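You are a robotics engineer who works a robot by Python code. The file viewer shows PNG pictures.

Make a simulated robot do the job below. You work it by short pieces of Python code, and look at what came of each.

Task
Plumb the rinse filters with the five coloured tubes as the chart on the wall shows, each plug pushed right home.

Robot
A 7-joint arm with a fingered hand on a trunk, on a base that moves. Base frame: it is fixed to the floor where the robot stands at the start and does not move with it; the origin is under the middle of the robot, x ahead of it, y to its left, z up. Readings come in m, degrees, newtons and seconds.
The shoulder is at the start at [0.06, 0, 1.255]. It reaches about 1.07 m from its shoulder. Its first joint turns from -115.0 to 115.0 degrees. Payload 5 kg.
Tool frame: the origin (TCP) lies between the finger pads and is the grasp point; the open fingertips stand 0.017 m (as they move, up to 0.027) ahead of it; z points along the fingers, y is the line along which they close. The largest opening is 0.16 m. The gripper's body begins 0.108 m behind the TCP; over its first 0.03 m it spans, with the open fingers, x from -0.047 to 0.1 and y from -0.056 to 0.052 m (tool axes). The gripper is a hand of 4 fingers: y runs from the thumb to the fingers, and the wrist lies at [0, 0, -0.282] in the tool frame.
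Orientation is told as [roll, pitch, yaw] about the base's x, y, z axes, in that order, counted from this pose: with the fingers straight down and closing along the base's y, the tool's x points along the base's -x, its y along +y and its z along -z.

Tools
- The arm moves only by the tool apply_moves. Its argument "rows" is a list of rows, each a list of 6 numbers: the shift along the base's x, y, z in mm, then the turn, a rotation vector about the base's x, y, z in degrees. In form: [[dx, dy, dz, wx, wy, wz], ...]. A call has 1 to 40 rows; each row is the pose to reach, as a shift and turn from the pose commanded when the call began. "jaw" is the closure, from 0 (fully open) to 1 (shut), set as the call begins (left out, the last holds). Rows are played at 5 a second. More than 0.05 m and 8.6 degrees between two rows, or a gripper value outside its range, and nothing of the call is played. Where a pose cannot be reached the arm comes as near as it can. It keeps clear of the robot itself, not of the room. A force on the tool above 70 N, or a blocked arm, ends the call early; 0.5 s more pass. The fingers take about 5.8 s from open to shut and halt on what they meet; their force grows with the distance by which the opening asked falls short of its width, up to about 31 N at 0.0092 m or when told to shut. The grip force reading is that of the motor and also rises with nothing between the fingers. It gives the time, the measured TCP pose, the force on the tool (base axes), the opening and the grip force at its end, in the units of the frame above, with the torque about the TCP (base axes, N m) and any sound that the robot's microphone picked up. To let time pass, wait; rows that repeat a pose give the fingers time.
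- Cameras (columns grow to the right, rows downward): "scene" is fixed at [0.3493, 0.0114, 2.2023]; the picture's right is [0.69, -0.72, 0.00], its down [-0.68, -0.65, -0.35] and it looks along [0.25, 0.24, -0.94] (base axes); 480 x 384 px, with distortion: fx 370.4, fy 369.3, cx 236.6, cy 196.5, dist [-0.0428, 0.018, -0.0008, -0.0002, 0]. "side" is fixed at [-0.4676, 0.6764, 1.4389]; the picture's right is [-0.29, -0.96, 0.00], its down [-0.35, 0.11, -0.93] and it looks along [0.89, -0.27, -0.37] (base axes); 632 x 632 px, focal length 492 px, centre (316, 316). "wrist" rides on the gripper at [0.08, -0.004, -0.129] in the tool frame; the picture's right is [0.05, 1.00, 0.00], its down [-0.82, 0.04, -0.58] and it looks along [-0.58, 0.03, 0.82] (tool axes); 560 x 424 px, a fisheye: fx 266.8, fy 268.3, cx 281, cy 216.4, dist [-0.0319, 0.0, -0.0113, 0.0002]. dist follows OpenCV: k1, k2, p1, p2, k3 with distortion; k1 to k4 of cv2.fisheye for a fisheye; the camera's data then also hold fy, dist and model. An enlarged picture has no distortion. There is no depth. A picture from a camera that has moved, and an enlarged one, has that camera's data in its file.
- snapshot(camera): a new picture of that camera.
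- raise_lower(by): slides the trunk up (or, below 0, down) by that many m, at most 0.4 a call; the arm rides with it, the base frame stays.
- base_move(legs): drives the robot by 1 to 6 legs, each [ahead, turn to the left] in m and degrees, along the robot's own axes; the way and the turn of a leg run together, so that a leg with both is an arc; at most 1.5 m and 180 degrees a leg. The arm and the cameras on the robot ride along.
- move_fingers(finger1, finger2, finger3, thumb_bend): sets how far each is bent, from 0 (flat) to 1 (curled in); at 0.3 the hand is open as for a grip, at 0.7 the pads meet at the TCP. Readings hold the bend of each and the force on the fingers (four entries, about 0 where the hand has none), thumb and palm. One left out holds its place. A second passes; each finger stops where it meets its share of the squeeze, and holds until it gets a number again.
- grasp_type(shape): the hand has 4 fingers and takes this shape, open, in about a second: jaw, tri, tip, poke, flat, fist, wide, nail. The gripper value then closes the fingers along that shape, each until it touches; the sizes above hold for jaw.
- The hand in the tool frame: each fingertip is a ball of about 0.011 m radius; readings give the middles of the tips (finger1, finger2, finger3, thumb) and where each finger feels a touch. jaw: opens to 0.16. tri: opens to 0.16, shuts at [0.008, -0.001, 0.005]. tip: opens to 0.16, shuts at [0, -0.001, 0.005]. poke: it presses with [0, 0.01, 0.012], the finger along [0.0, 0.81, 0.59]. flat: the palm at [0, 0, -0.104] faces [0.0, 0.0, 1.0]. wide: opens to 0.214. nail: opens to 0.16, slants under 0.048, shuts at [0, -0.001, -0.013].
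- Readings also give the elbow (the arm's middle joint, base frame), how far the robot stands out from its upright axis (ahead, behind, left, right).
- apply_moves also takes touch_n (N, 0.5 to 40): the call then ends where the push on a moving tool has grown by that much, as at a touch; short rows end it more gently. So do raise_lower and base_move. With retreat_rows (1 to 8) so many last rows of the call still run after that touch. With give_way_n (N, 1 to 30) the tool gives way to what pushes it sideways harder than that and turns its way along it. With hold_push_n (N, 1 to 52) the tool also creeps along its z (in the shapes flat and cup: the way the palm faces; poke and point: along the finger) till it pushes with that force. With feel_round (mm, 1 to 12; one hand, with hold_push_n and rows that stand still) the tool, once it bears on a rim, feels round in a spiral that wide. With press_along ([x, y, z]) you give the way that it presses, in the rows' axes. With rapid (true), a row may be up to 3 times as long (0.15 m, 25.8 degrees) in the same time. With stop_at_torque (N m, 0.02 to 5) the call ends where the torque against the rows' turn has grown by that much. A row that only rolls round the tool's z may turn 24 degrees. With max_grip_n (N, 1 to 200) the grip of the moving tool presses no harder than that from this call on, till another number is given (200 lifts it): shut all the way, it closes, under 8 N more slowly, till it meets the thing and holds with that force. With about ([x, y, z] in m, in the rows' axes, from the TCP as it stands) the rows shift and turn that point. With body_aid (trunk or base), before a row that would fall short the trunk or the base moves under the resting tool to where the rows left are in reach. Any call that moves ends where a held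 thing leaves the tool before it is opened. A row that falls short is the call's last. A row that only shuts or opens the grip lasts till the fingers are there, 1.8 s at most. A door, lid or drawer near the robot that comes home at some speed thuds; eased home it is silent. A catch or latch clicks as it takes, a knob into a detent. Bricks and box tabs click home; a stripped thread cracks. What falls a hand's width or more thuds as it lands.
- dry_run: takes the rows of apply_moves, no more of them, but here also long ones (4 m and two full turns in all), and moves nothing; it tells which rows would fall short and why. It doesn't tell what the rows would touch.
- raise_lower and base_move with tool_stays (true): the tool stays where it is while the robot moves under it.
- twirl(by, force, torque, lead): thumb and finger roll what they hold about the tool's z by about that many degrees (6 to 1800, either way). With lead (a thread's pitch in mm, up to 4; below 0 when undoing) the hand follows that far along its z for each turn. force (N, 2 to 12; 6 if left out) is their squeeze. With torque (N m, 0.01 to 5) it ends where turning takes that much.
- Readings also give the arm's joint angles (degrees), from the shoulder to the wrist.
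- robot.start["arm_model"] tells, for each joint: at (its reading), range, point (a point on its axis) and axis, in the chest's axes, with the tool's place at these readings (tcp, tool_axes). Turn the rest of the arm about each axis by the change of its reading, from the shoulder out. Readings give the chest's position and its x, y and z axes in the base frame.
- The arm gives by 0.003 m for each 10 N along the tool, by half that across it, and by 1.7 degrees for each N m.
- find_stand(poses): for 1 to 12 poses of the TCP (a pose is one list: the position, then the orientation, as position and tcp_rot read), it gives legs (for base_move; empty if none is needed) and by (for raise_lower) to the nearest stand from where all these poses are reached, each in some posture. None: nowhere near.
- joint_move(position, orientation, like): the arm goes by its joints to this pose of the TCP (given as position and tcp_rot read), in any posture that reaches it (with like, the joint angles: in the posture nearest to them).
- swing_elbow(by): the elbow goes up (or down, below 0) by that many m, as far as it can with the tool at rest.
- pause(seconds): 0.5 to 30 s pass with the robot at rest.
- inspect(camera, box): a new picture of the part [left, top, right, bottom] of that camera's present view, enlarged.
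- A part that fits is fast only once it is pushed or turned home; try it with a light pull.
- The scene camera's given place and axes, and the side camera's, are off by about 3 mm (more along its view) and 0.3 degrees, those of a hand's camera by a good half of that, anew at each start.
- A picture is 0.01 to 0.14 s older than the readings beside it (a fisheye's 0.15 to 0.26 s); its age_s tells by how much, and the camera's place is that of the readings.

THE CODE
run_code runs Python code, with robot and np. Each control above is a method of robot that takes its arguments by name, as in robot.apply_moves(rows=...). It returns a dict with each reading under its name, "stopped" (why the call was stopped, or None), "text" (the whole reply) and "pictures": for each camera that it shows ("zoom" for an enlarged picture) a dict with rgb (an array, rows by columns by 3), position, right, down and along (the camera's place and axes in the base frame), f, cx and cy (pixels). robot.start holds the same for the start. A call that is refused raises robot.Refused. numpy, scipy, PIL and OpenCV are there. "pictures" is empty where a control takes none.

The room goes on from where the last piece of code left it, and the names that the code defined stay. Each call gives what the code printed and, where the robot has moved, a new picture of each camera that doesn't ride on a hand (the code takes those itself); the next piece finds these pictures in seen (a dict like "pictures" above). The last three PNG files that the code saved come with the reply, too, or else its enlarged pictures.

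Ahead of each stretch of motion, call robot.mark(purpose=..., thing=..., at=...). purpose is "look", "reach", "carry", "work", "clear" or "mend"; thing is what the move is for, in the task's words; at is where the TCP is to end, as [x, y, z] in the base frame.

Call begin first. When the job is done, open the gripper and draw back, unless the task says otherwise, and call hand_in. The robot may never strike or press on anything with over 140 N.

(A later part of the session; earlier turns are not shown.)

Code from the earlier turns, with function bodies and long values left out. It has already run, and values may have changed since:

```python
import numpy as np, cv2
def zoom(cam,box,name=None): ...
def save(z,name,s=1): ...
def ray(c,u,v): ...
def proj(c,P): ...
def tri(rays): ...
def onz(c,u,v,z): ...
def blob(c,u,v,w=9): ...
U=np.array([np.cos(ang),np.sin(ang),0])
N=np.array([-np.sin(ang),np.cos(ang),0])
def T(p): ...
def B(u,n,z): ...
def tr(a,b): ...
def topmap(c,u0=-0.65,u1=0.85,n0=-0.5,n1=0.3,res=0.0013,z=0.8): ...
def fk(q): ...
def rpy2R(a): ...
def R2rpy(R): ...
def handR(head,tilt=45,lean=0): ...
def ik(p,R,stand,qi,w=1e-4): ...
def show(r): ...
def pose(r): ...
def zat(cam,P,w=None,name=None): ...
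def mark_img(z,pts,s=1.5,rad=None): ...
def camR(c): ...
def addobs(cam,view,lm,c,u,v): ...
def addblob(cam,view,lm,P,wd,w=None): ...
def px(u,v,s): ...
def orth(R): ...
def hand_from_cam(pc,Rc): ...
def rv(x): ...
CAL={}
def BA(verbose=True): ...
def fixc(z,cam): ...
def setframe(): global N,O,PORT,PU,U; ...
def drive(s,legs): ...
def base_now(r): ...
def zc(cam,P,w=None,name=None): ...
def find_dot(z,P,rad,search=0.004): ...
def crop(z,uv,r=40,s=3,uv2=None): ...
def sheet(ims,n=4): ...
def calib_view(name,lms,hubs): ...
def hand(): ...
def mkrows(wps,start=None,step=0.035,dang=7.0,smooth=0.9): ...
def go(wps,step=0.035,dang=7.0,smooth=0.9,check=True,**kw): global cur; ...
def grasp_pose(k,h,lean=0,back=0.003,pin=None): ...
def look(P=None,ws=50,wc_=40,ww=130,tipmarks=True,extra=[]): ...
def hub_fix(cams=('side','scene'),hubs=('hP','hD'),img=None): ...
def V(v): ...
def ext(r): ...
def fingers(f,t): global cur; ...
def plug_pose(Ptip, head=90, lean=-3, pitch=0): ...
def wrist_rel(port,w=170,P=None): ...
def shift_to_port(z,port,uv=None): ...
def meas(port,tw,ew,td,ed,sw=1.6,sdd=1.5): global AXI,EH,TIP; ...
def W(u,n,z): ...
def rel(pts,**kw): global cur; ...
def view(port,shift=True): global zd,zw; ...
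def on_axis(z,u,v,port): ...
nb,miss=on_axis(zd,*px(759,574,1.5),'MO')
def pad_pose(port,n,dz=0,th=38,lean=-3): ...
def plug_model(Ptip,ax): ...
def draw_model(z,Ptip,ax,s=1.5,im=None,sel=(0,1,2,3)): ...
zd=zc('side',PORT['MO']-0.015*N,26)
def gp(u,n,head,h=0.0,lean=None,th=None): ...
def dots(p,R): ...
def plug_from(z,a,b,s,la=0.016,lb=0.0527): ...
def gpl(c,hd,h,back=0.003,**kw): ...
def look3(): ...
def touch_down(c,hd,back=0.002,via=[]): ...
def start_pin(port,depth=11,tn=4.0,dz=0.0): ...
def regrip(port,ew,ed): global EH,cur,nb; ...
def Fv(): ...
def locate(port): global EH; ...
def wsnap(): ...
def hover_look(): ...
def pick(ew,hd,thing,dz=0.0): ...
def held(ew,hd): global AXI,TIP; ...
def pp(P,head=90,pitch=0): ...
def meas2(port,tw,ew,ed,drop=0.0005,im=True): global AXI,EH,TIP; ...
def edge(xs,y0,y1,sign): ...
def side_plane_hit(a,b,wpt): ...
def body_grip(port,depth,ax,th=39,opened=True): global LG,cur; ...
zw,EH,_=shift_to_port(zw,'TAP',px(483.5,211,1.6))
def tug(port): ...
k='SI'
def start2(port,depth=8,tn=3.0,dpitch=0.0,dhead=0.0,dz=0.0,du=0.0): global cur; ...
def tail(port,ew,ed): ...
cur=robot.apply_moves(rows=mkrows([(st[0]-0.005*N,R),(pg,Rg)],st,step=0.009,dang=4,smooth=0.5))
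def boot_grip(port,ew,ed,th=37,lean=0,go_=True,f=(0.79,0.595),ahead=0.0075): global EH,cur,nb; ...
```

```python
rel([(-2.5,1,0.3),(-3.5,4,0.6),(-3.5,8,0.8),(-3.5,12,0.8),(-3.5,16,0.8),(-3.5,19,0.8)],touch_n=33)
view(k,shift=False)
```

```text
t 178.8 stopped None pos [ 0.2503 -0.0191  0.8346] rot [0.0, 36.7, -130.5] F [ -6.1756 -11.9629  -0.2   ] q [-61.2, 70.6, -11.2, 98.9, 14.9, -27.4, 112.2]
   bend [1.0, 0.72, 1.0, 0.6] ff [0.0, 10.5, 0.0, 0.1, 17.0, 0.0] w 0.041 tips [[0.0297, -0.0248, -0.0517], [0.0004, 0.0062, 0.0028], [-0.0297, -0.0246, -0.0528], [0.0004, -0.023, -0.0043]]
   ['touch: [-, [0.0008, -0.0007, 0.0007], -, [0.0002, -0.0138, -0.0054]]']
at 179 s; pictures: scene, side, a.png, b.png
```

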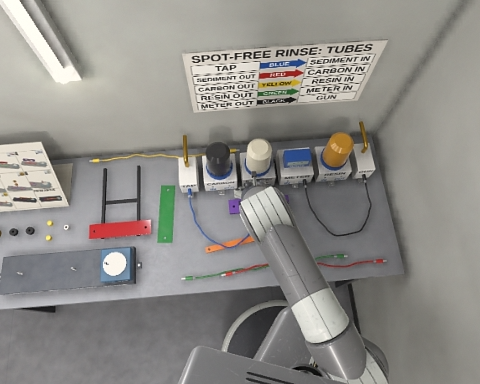

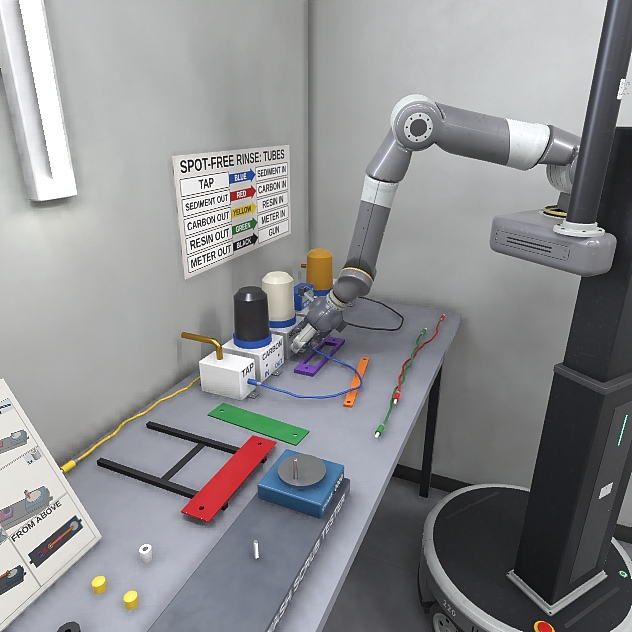

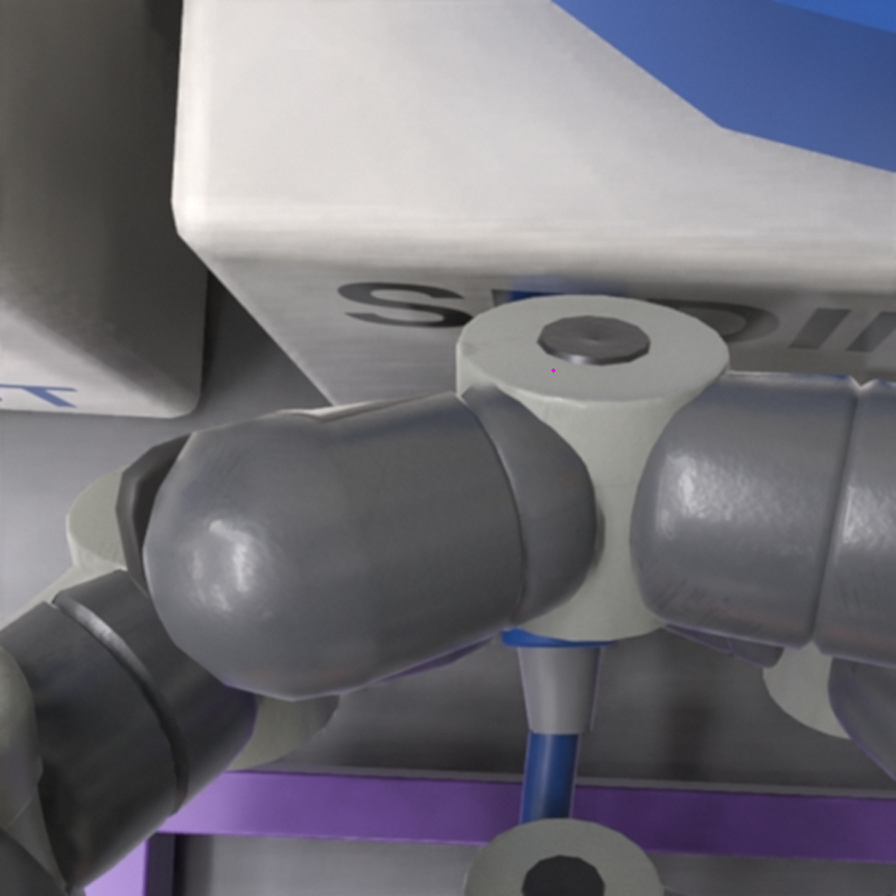

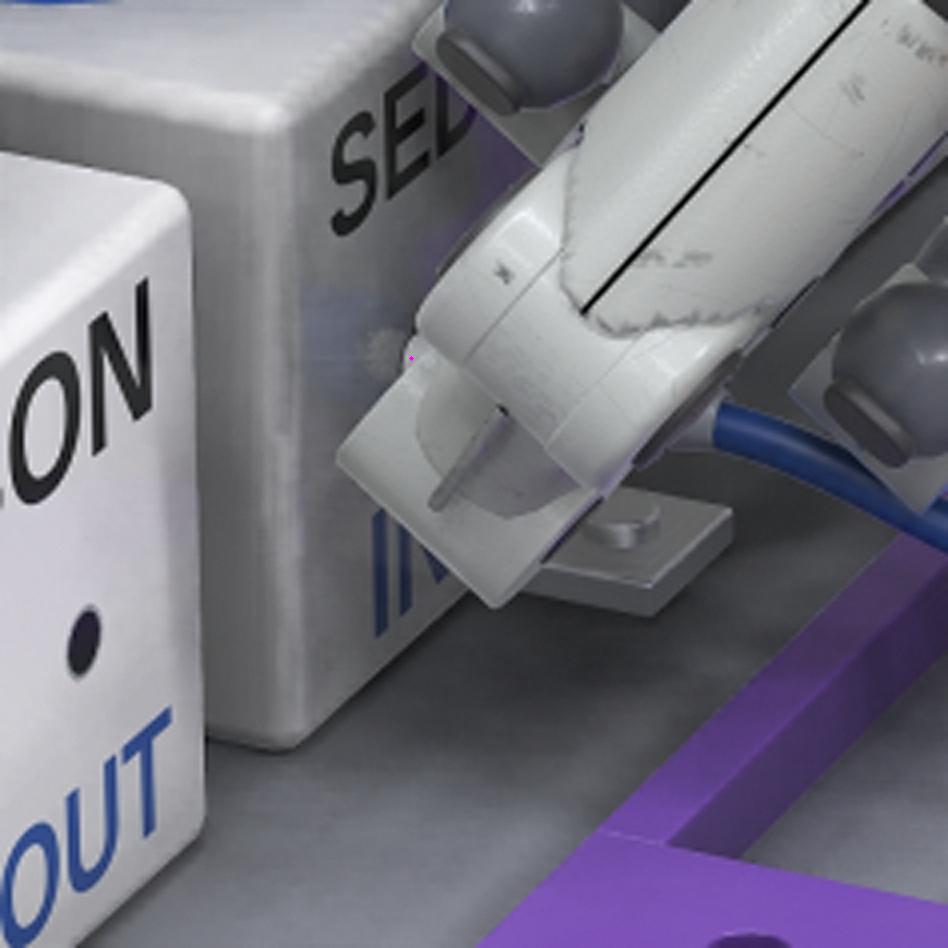

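```python
robot.mark(purpose='mend',thing='blue tube plug in SEDIMENT IN',at=(PORT[k]+W(0.0165,-0.029,-0.005)).tolist())
rel([(0,-3,0),(0,-6,0),(0,-7.5,0)])
fingers(0.69,0.52)
view(k,shift=False)
```

```text
t 179.5 stopped None pos [ 0.2507 -0.0203  0.8354] rot [-0.1, 37.1, -130.6] F [-4.9978 -0.492  -0.1   ] q [-61.4, 70.4, -11.2, 99.4, 15.5, -28.0, 112.3]
   bend [1.0, 0.72, 1.0, 0.6] ff [0.0, 9.7, 0.1, 0.0, 15.1, 0.1] w 0.0414 tips [[0.0297, -0.0248, -0.0517], [0.0004, 0.0062, 0.0028], [-0.0297, -0.0246, -0.0528], [0.0004, -0.023, -0.0043]]
   ['touch: [-, [0.001, 0.0004, -0.0003], -, [0.0004, -0.0127, -0.0041]]']
t 180.8 stopped None pos [ 0.2533 -0.0207  0.837 ] rot [-0.1, 37.1, -130.8] F [0.247  0.4785 1.    ] q [-61.2, 70.3, -11.3, 99.7, 15.5, -28.3, 112.4]
   bend [1.0, 0.69, 1.0, 0.45] ff [0.0, 0.1, 0.0, 0.0, 0.0, 0.0] w 0.044 tips [[0.0297, -0.0248, -0.0517], [0.0005, 0.0134, 0.006], [-0.0302, -0.0264, -0.0532], [0.0006, -0.0383, -0.003]]
   ['mean force: [-1.27, 0.61, 0.56]']
   gf 0.1
at 181 s; pictures: scene, side, a.png, b.png
```

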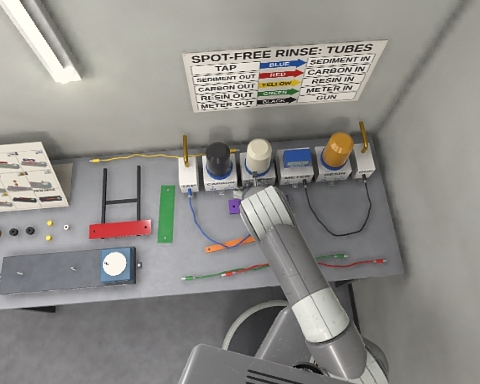

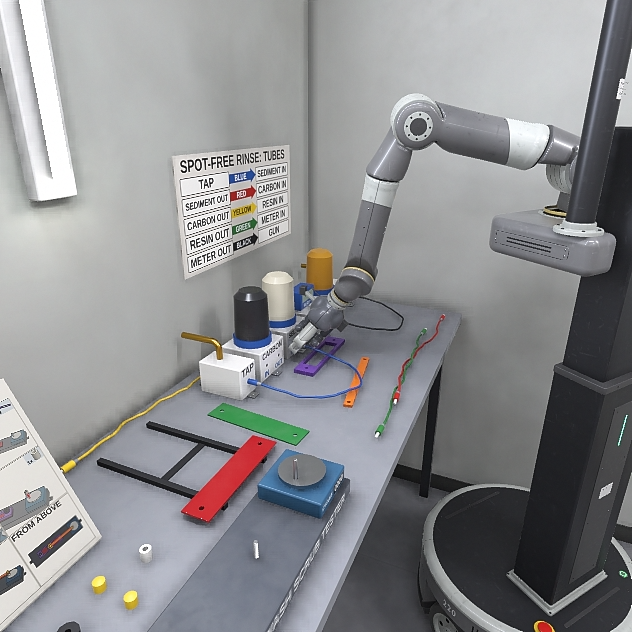

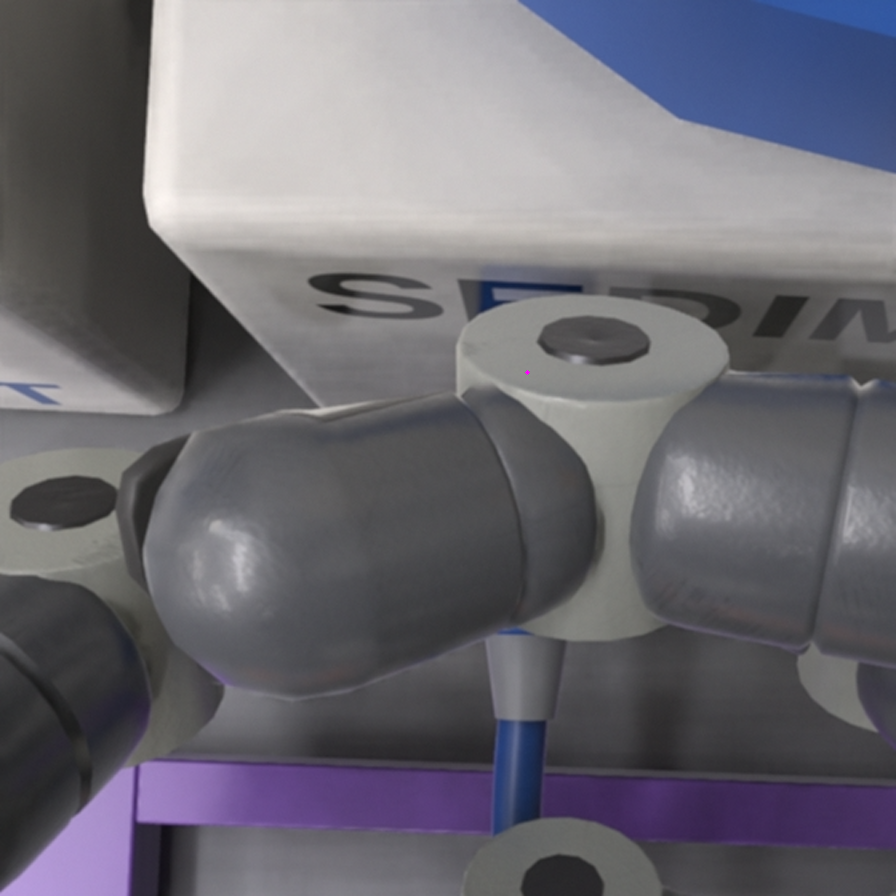

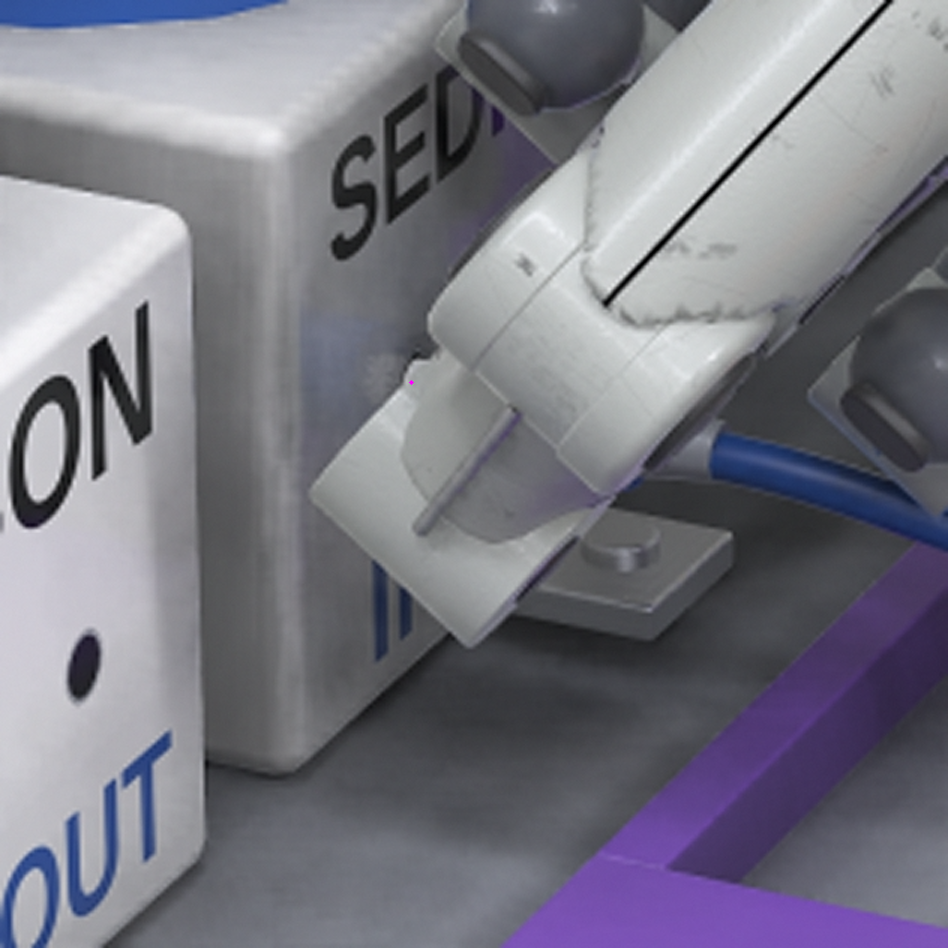

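```python
PAD=np.array([0,-0.016,-0.0055])
boot_grip(k,(522,717),(718,455),th=34,f=(0.80,0.56),ahead=0.004)
view(k,shift=False)
```

```text
depth 11.235201271638198 sag -1.783050004937059 hand err [-1.0906  0.5319  0.    ] old [-2.0653 -0.434   0.    ]
t 182.3 stopped None pos [ 0.2611 -0.0343  0.8349] rot [-0.4, 34.0, -131.0] F [-0.897  -0.6445  0.1   ] q [-60.0, 69.1, -10.7, 101.1, 11.3, -25.4, 113.5]
   bend [1.0, 0.69, 1.0, 0.45] ff [0.1, 0.0, 0.0, 0.0, 0.0, 0.1] w 0.0439 tips [[0.0297, -0.0248, -0.0517], [0.0005, 0.0134, 0.006], [-0.03, -0.025, -0.0531], [-0.0004, -0.0375, -0.0027]]
t 183.4 stopped None pos [ 0.2605 -0.0343  0.8344] rot [-0.3, 33.9, -130.8] F [-2.0153 -0.4225  0.3   ] q [-60.1, 69.2, -10.8, 101.0, 11.4, -25.3, 113.5]
   bend [1.0, 0.77, 1.0, 0.55] ff [0.0, 6.5, 0.1, 0.0, 8.1, 0.0] w 0.0418 tips [[0.0297, -0.0248, -0.0517], [-0.0001, -0.0039, -0.0034], [-0.03, -0.025, -0.0531], [-0.0002, -0.0307, -0.0052]]
   ['mean force: [-0.88, 0.82, 0.2]', 'touch: [-, [0.0026, -0.0112, -0.004], -, [0.0051, -0.023, -0.0037]]']
   gf 7.6
at 183 s; pictures: scene, side, a.png, b.png
```

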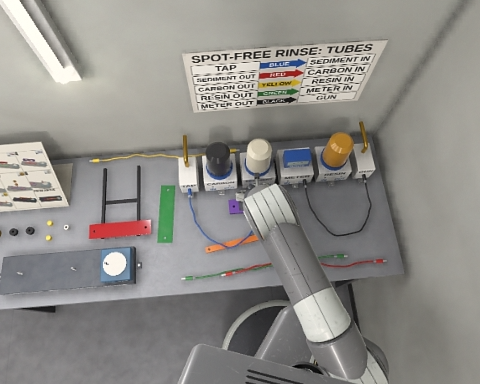

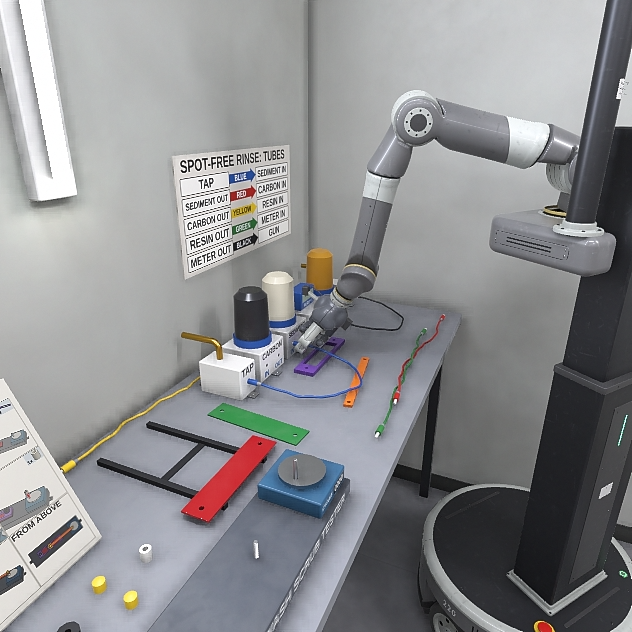

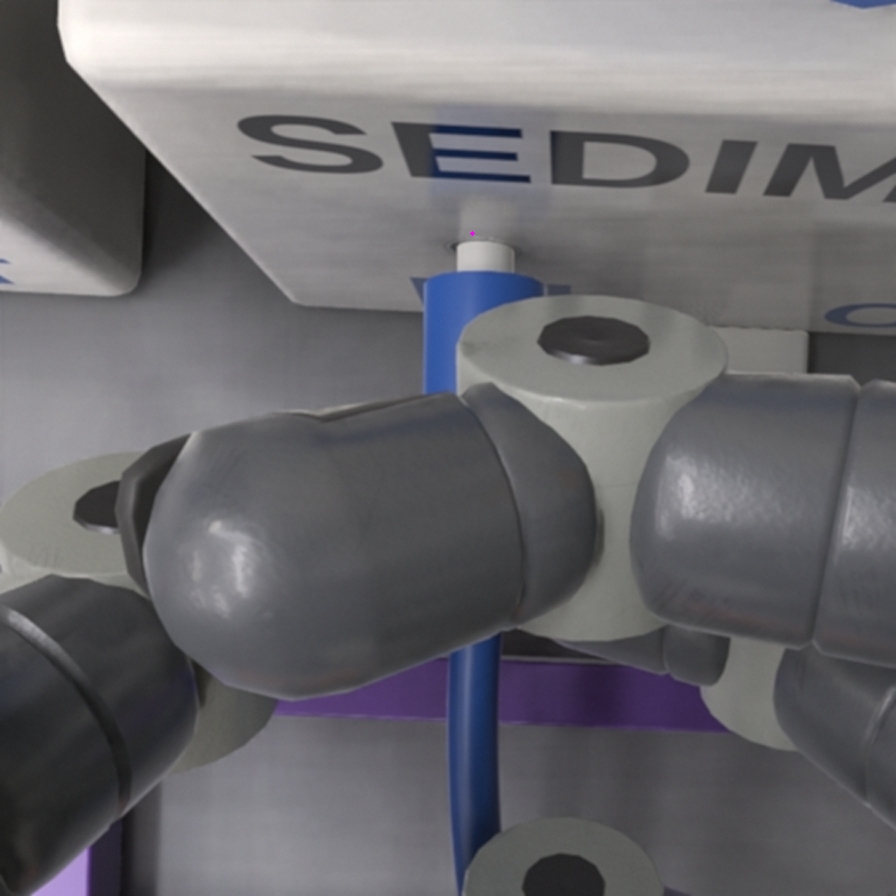

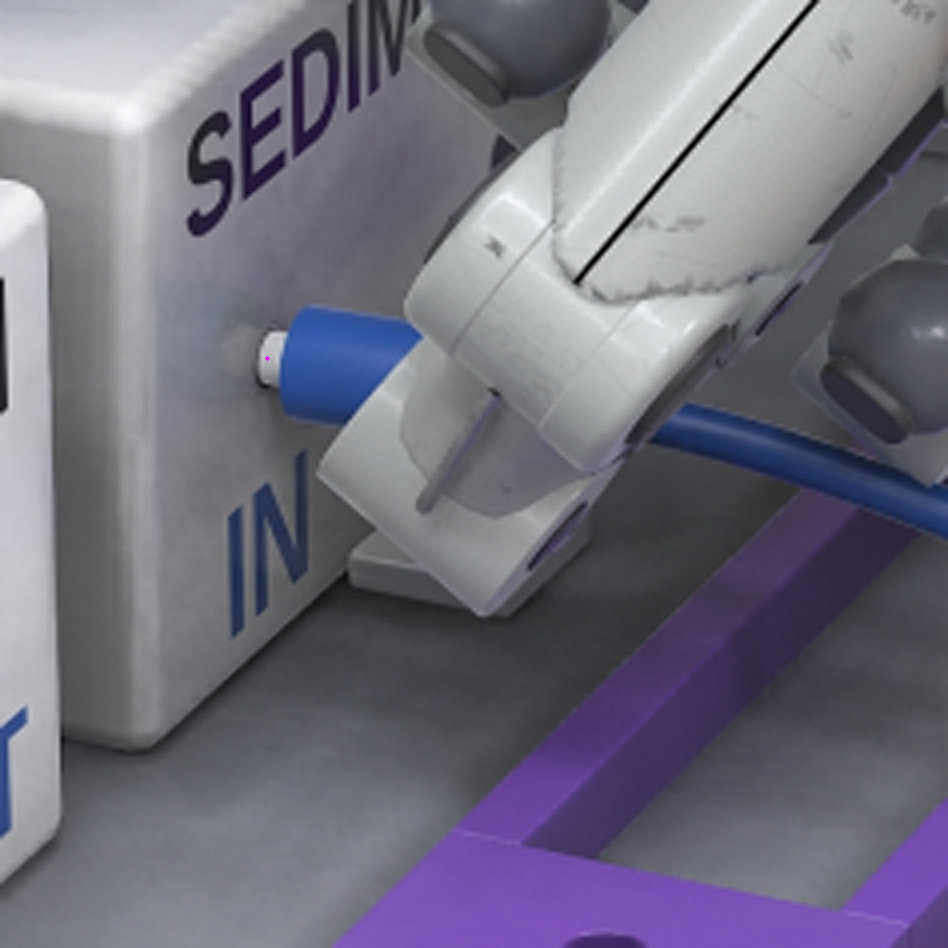

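```python
fingers(0.84,0.58)
view(k,shift=False)
```

```text
t 184.3 stopped None pos [ 0.258  -0.0339  0.8337] rot [-0.3, 33.9, -130.7] F [-4.5139  0.324   0.2   ] q [-60.2, 69.2, -10.8, 100.9, 11.3, -25.2, 113.4]
   bend [1.0, 0.77, 1.0, 0.43] ff [0.0, 8.3, 0.0, 0.0, 12.8, 0.0] w 0.0418 tips [[0.0297, -0.0248, -0.0517], [0.0006, -0.0022, -0.0048], [-0.03, -0.025, -0.0531], [-0.0005, -0.0285, -0.0054]]
   ['mean force: [-2.69, 2.33, 0.14]', 'touch: [-, [0.0029, -0.0094, -0.0047], -, [0.0058, -0.0207, -0.0031]]']
   gf 10.4
at 184 s; pictures: scene, side, a.png, b.png
```

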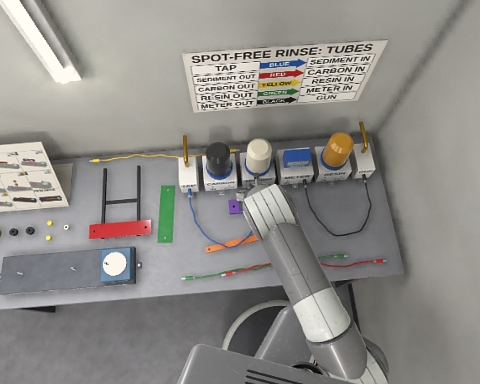

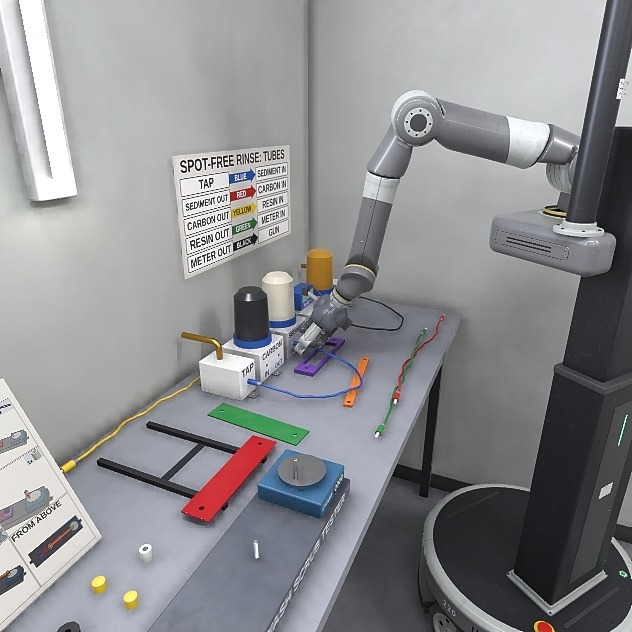

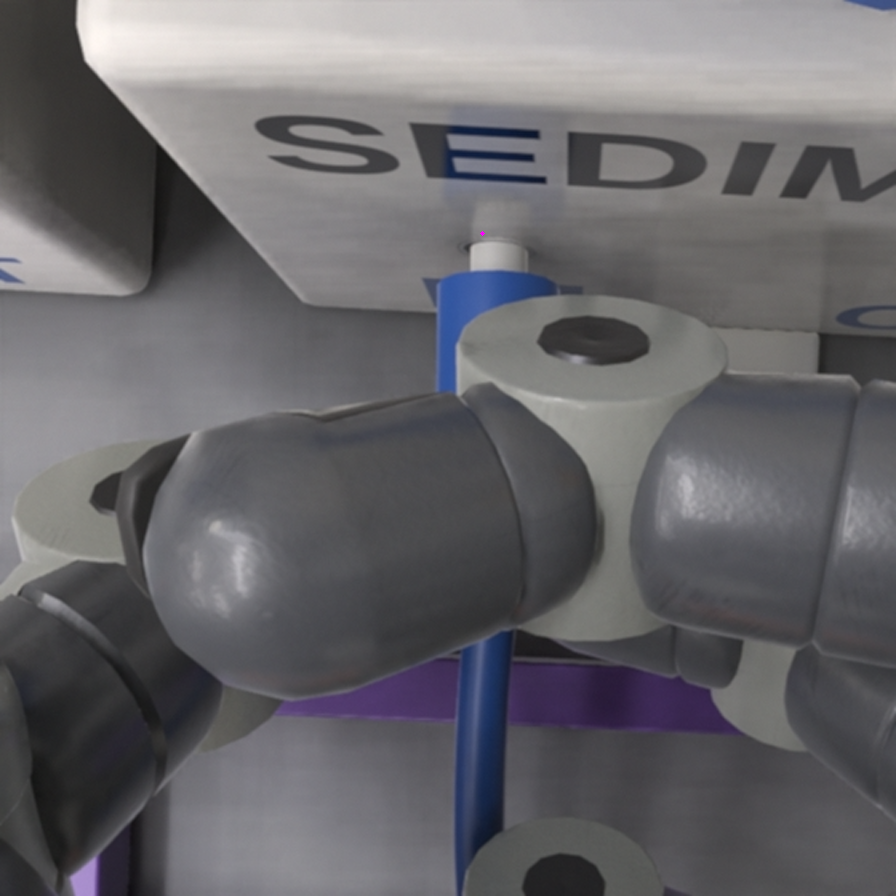

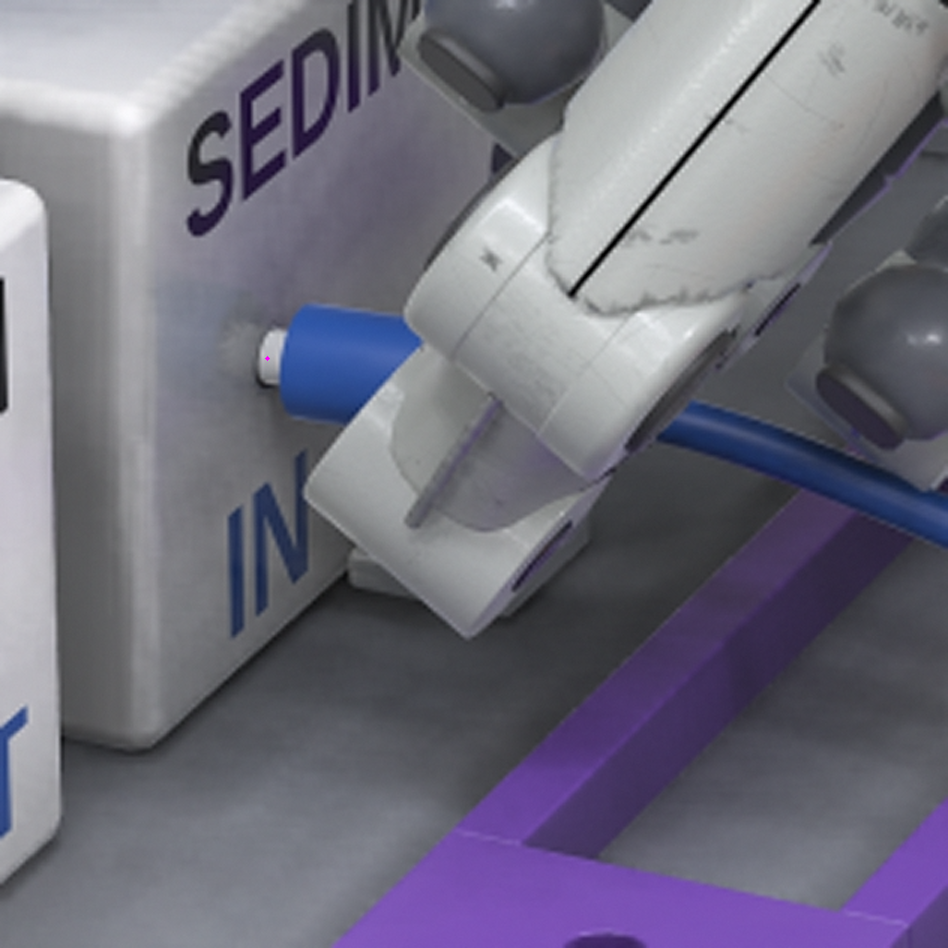

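```python
robot.mark(purpose='work',thing='blue tube plug into SEDIMENT IN',at=(PORT[k]+W(0.014,-0.027,-0.005)).tolist())
rel([(-3,1,0.3),(-4.2,4,0.6),(-4.2,8.5,0.9),(-4.2,13,1.1),(-4.2,17.5,1.2)],touch_n=36)
view(k,shift=False)
```

```text
t 185.6 stopped None pos [ 0.2576 -0.0282  0.8336] rot [-0.1, 33.4, -130.4] F [ -2.662  -20.2969  -1.9   ] q [-59.8, 69.6, -10.6, 99.2, 10.6, -23.1, 112.4]
   bend [1.0, 0.77, 1.0, 0.43] ff [0.1, 15.2, 0.0, 0.0, 17.4, 0.0] w 0.041 tips [[0.0297, -0.0248, -0.0517], [0.0006, -0.0022, -0.0048], [-0.03, -0.025, -0.0531], [-0.0005, -0.0285, -0.0054]]
   ['touch: [-, [0.0049, -0.0078, -0.005], -, [0.0037, -0.0215, -0.0034]]', 'heard: snap']
at 186 s; pictures: scene, side, a.png, b.png
```

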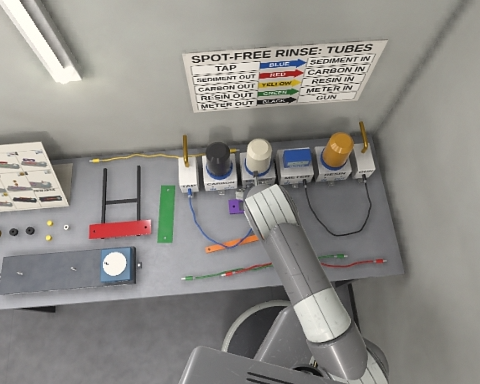

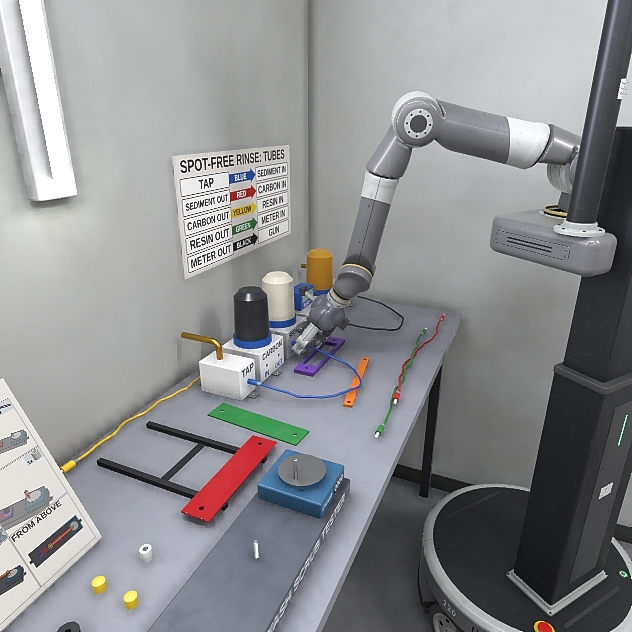

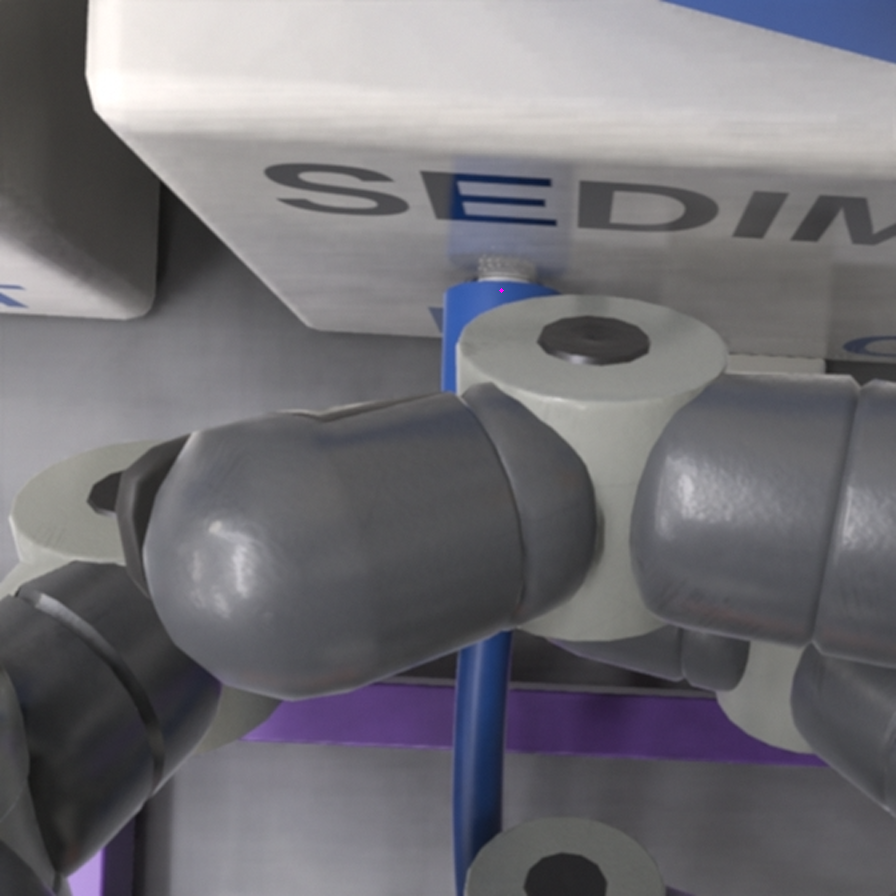

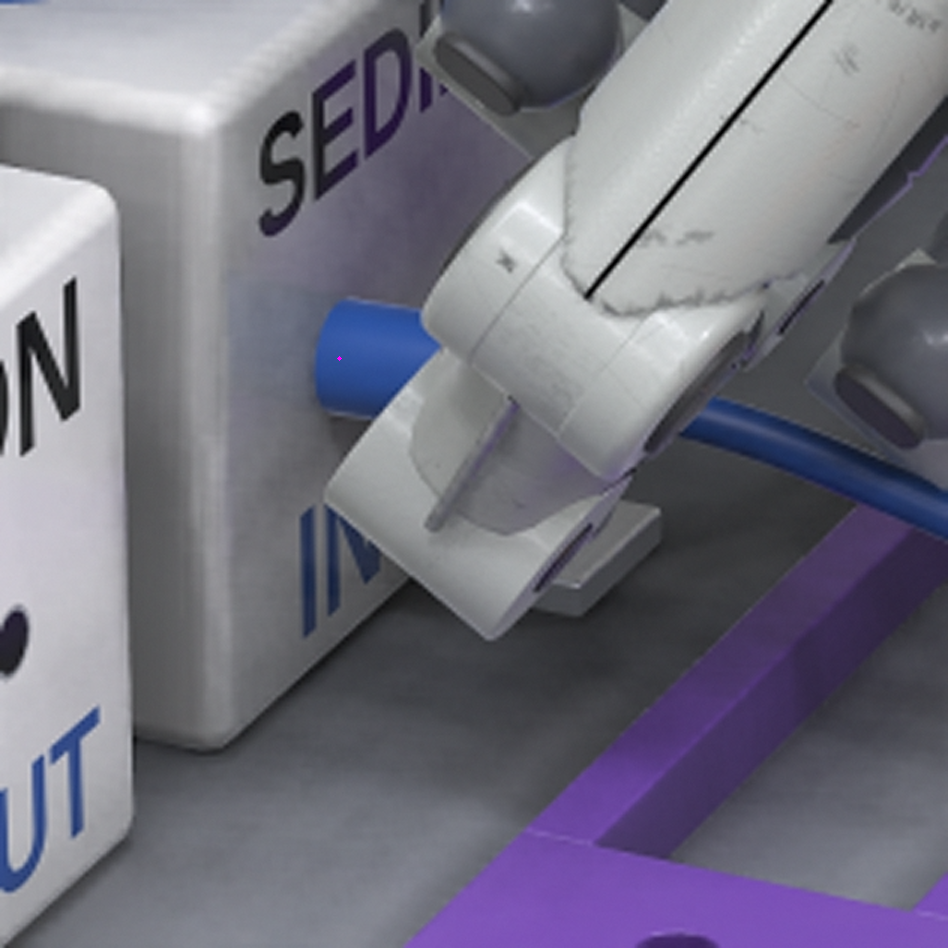

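```python
save(draw_model(zc('side',PORT[k]-0.012*N,26),PORT[k]+0.016*N,N,sel=(1,2,3)),'a')
save(draw_model(zc('side',PORT['TAP']-0.012*N,26),PORT['TAP']+0.016*N,N,sel=(1,2,3)),'b')
save(mark_img(zc('wrist',PORT[k],60),[],1.6),'c')
```

```text
at 186 s; pictures: a.png, b.png, c.png
```

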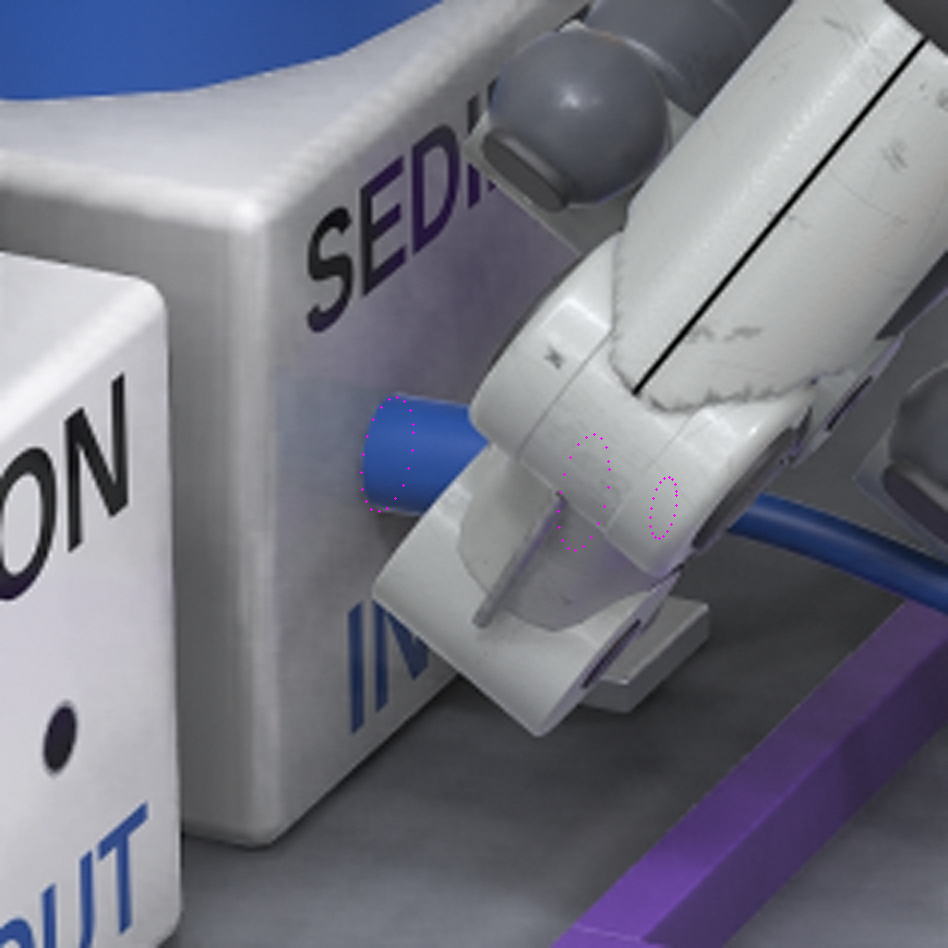

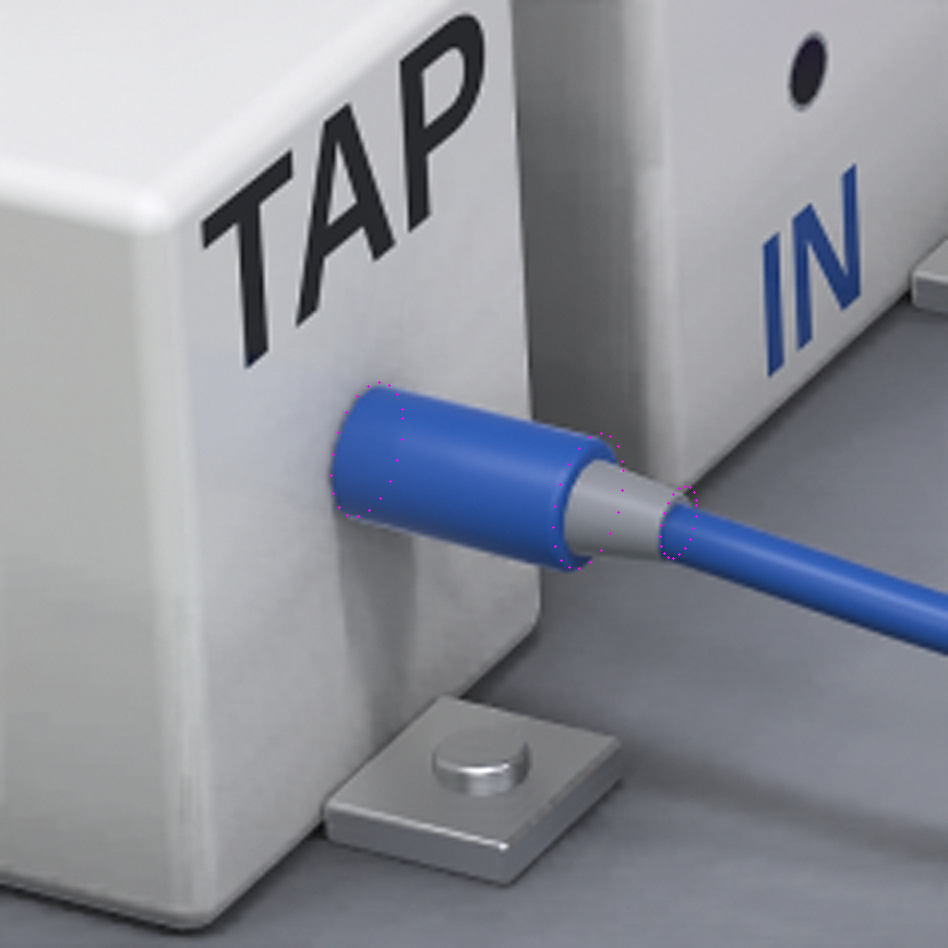

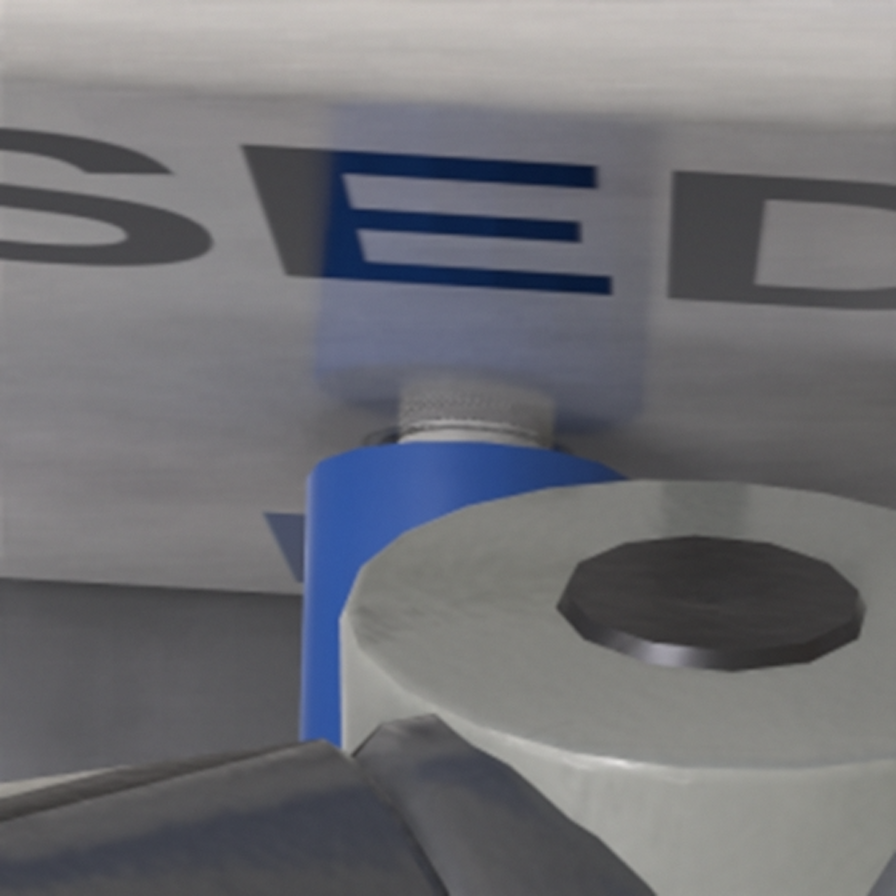

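```python
tug(k)
save(draw_model(zc('side',PORT[k]-0.012*N,26),PORT[k]+0.016*N,N,sel=(1,2,3)),'a')
save(mark_img(zc('wrist',PORT[k],60),[],1.6),'c')
p,R=hand();robot.mark(purpose='clear',thing='blue tube plug',at=(p+W(0,-0.01,0.036)).tolist())
fingers(0.715,0.48)
z=zc('scene',B(0.2,-0.3,0.8),170,'s1');save(mark_img(z,[],2.4),'b')
```

```text
t 186.7 stopped None pos [ 0.2573 -0.0311  0.8342] rot [-0.2, 34.0, -130.9] F [-2.4364  5.5627  0.6   ] q [-60.3, 69.4, -10.7, 100.3, 12.2, -24.7, 112.7]
   bend [1.0, 0.76, 1.0, 0.43] ff [0.0, 6.9, 0.0, 0.1, 9.0, 0.0] w 0.0414 tips [[0.0297, -0.0248, -0.0517], [0.0011, -0.0014, -0.0046], [-0.03, -0.025, -0.0531], [-0.0001, -0.0271, -0.0042]]
   ['touch: [-, [0.0029, -0.0092, -0.0062], -, [0.0052, -0.0193, -0.0035]]']
t 187.6 stopped None pos [ 0.2569 -0.0344  0.8348] rot [-0.3, 34.0, -131.0] F [ 0.1762 -0.5089 -0.4   ] q [-60.2, 69.2, -10.6, 100.8, 12.1, -25.1, 112.8]
   bend [1.0, 0.71, 1.0, 0.46] ff [0.1, 0.1, 0.0, 0.0, 0.0, 0.0] w 0.0415 tips [[0.0297, -0.0248, -0.0517], [-0.0004, 0.0098, 0.0052], [-0.03, -0.025, -0.0531], [0.0003, -0.0388, -0.0074]]
   ['mean force: [0.57, 1.25, -0.08]']
   gf 0.0
at 188 s; pictures: scene, side, a.png, c.png, b.png
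```

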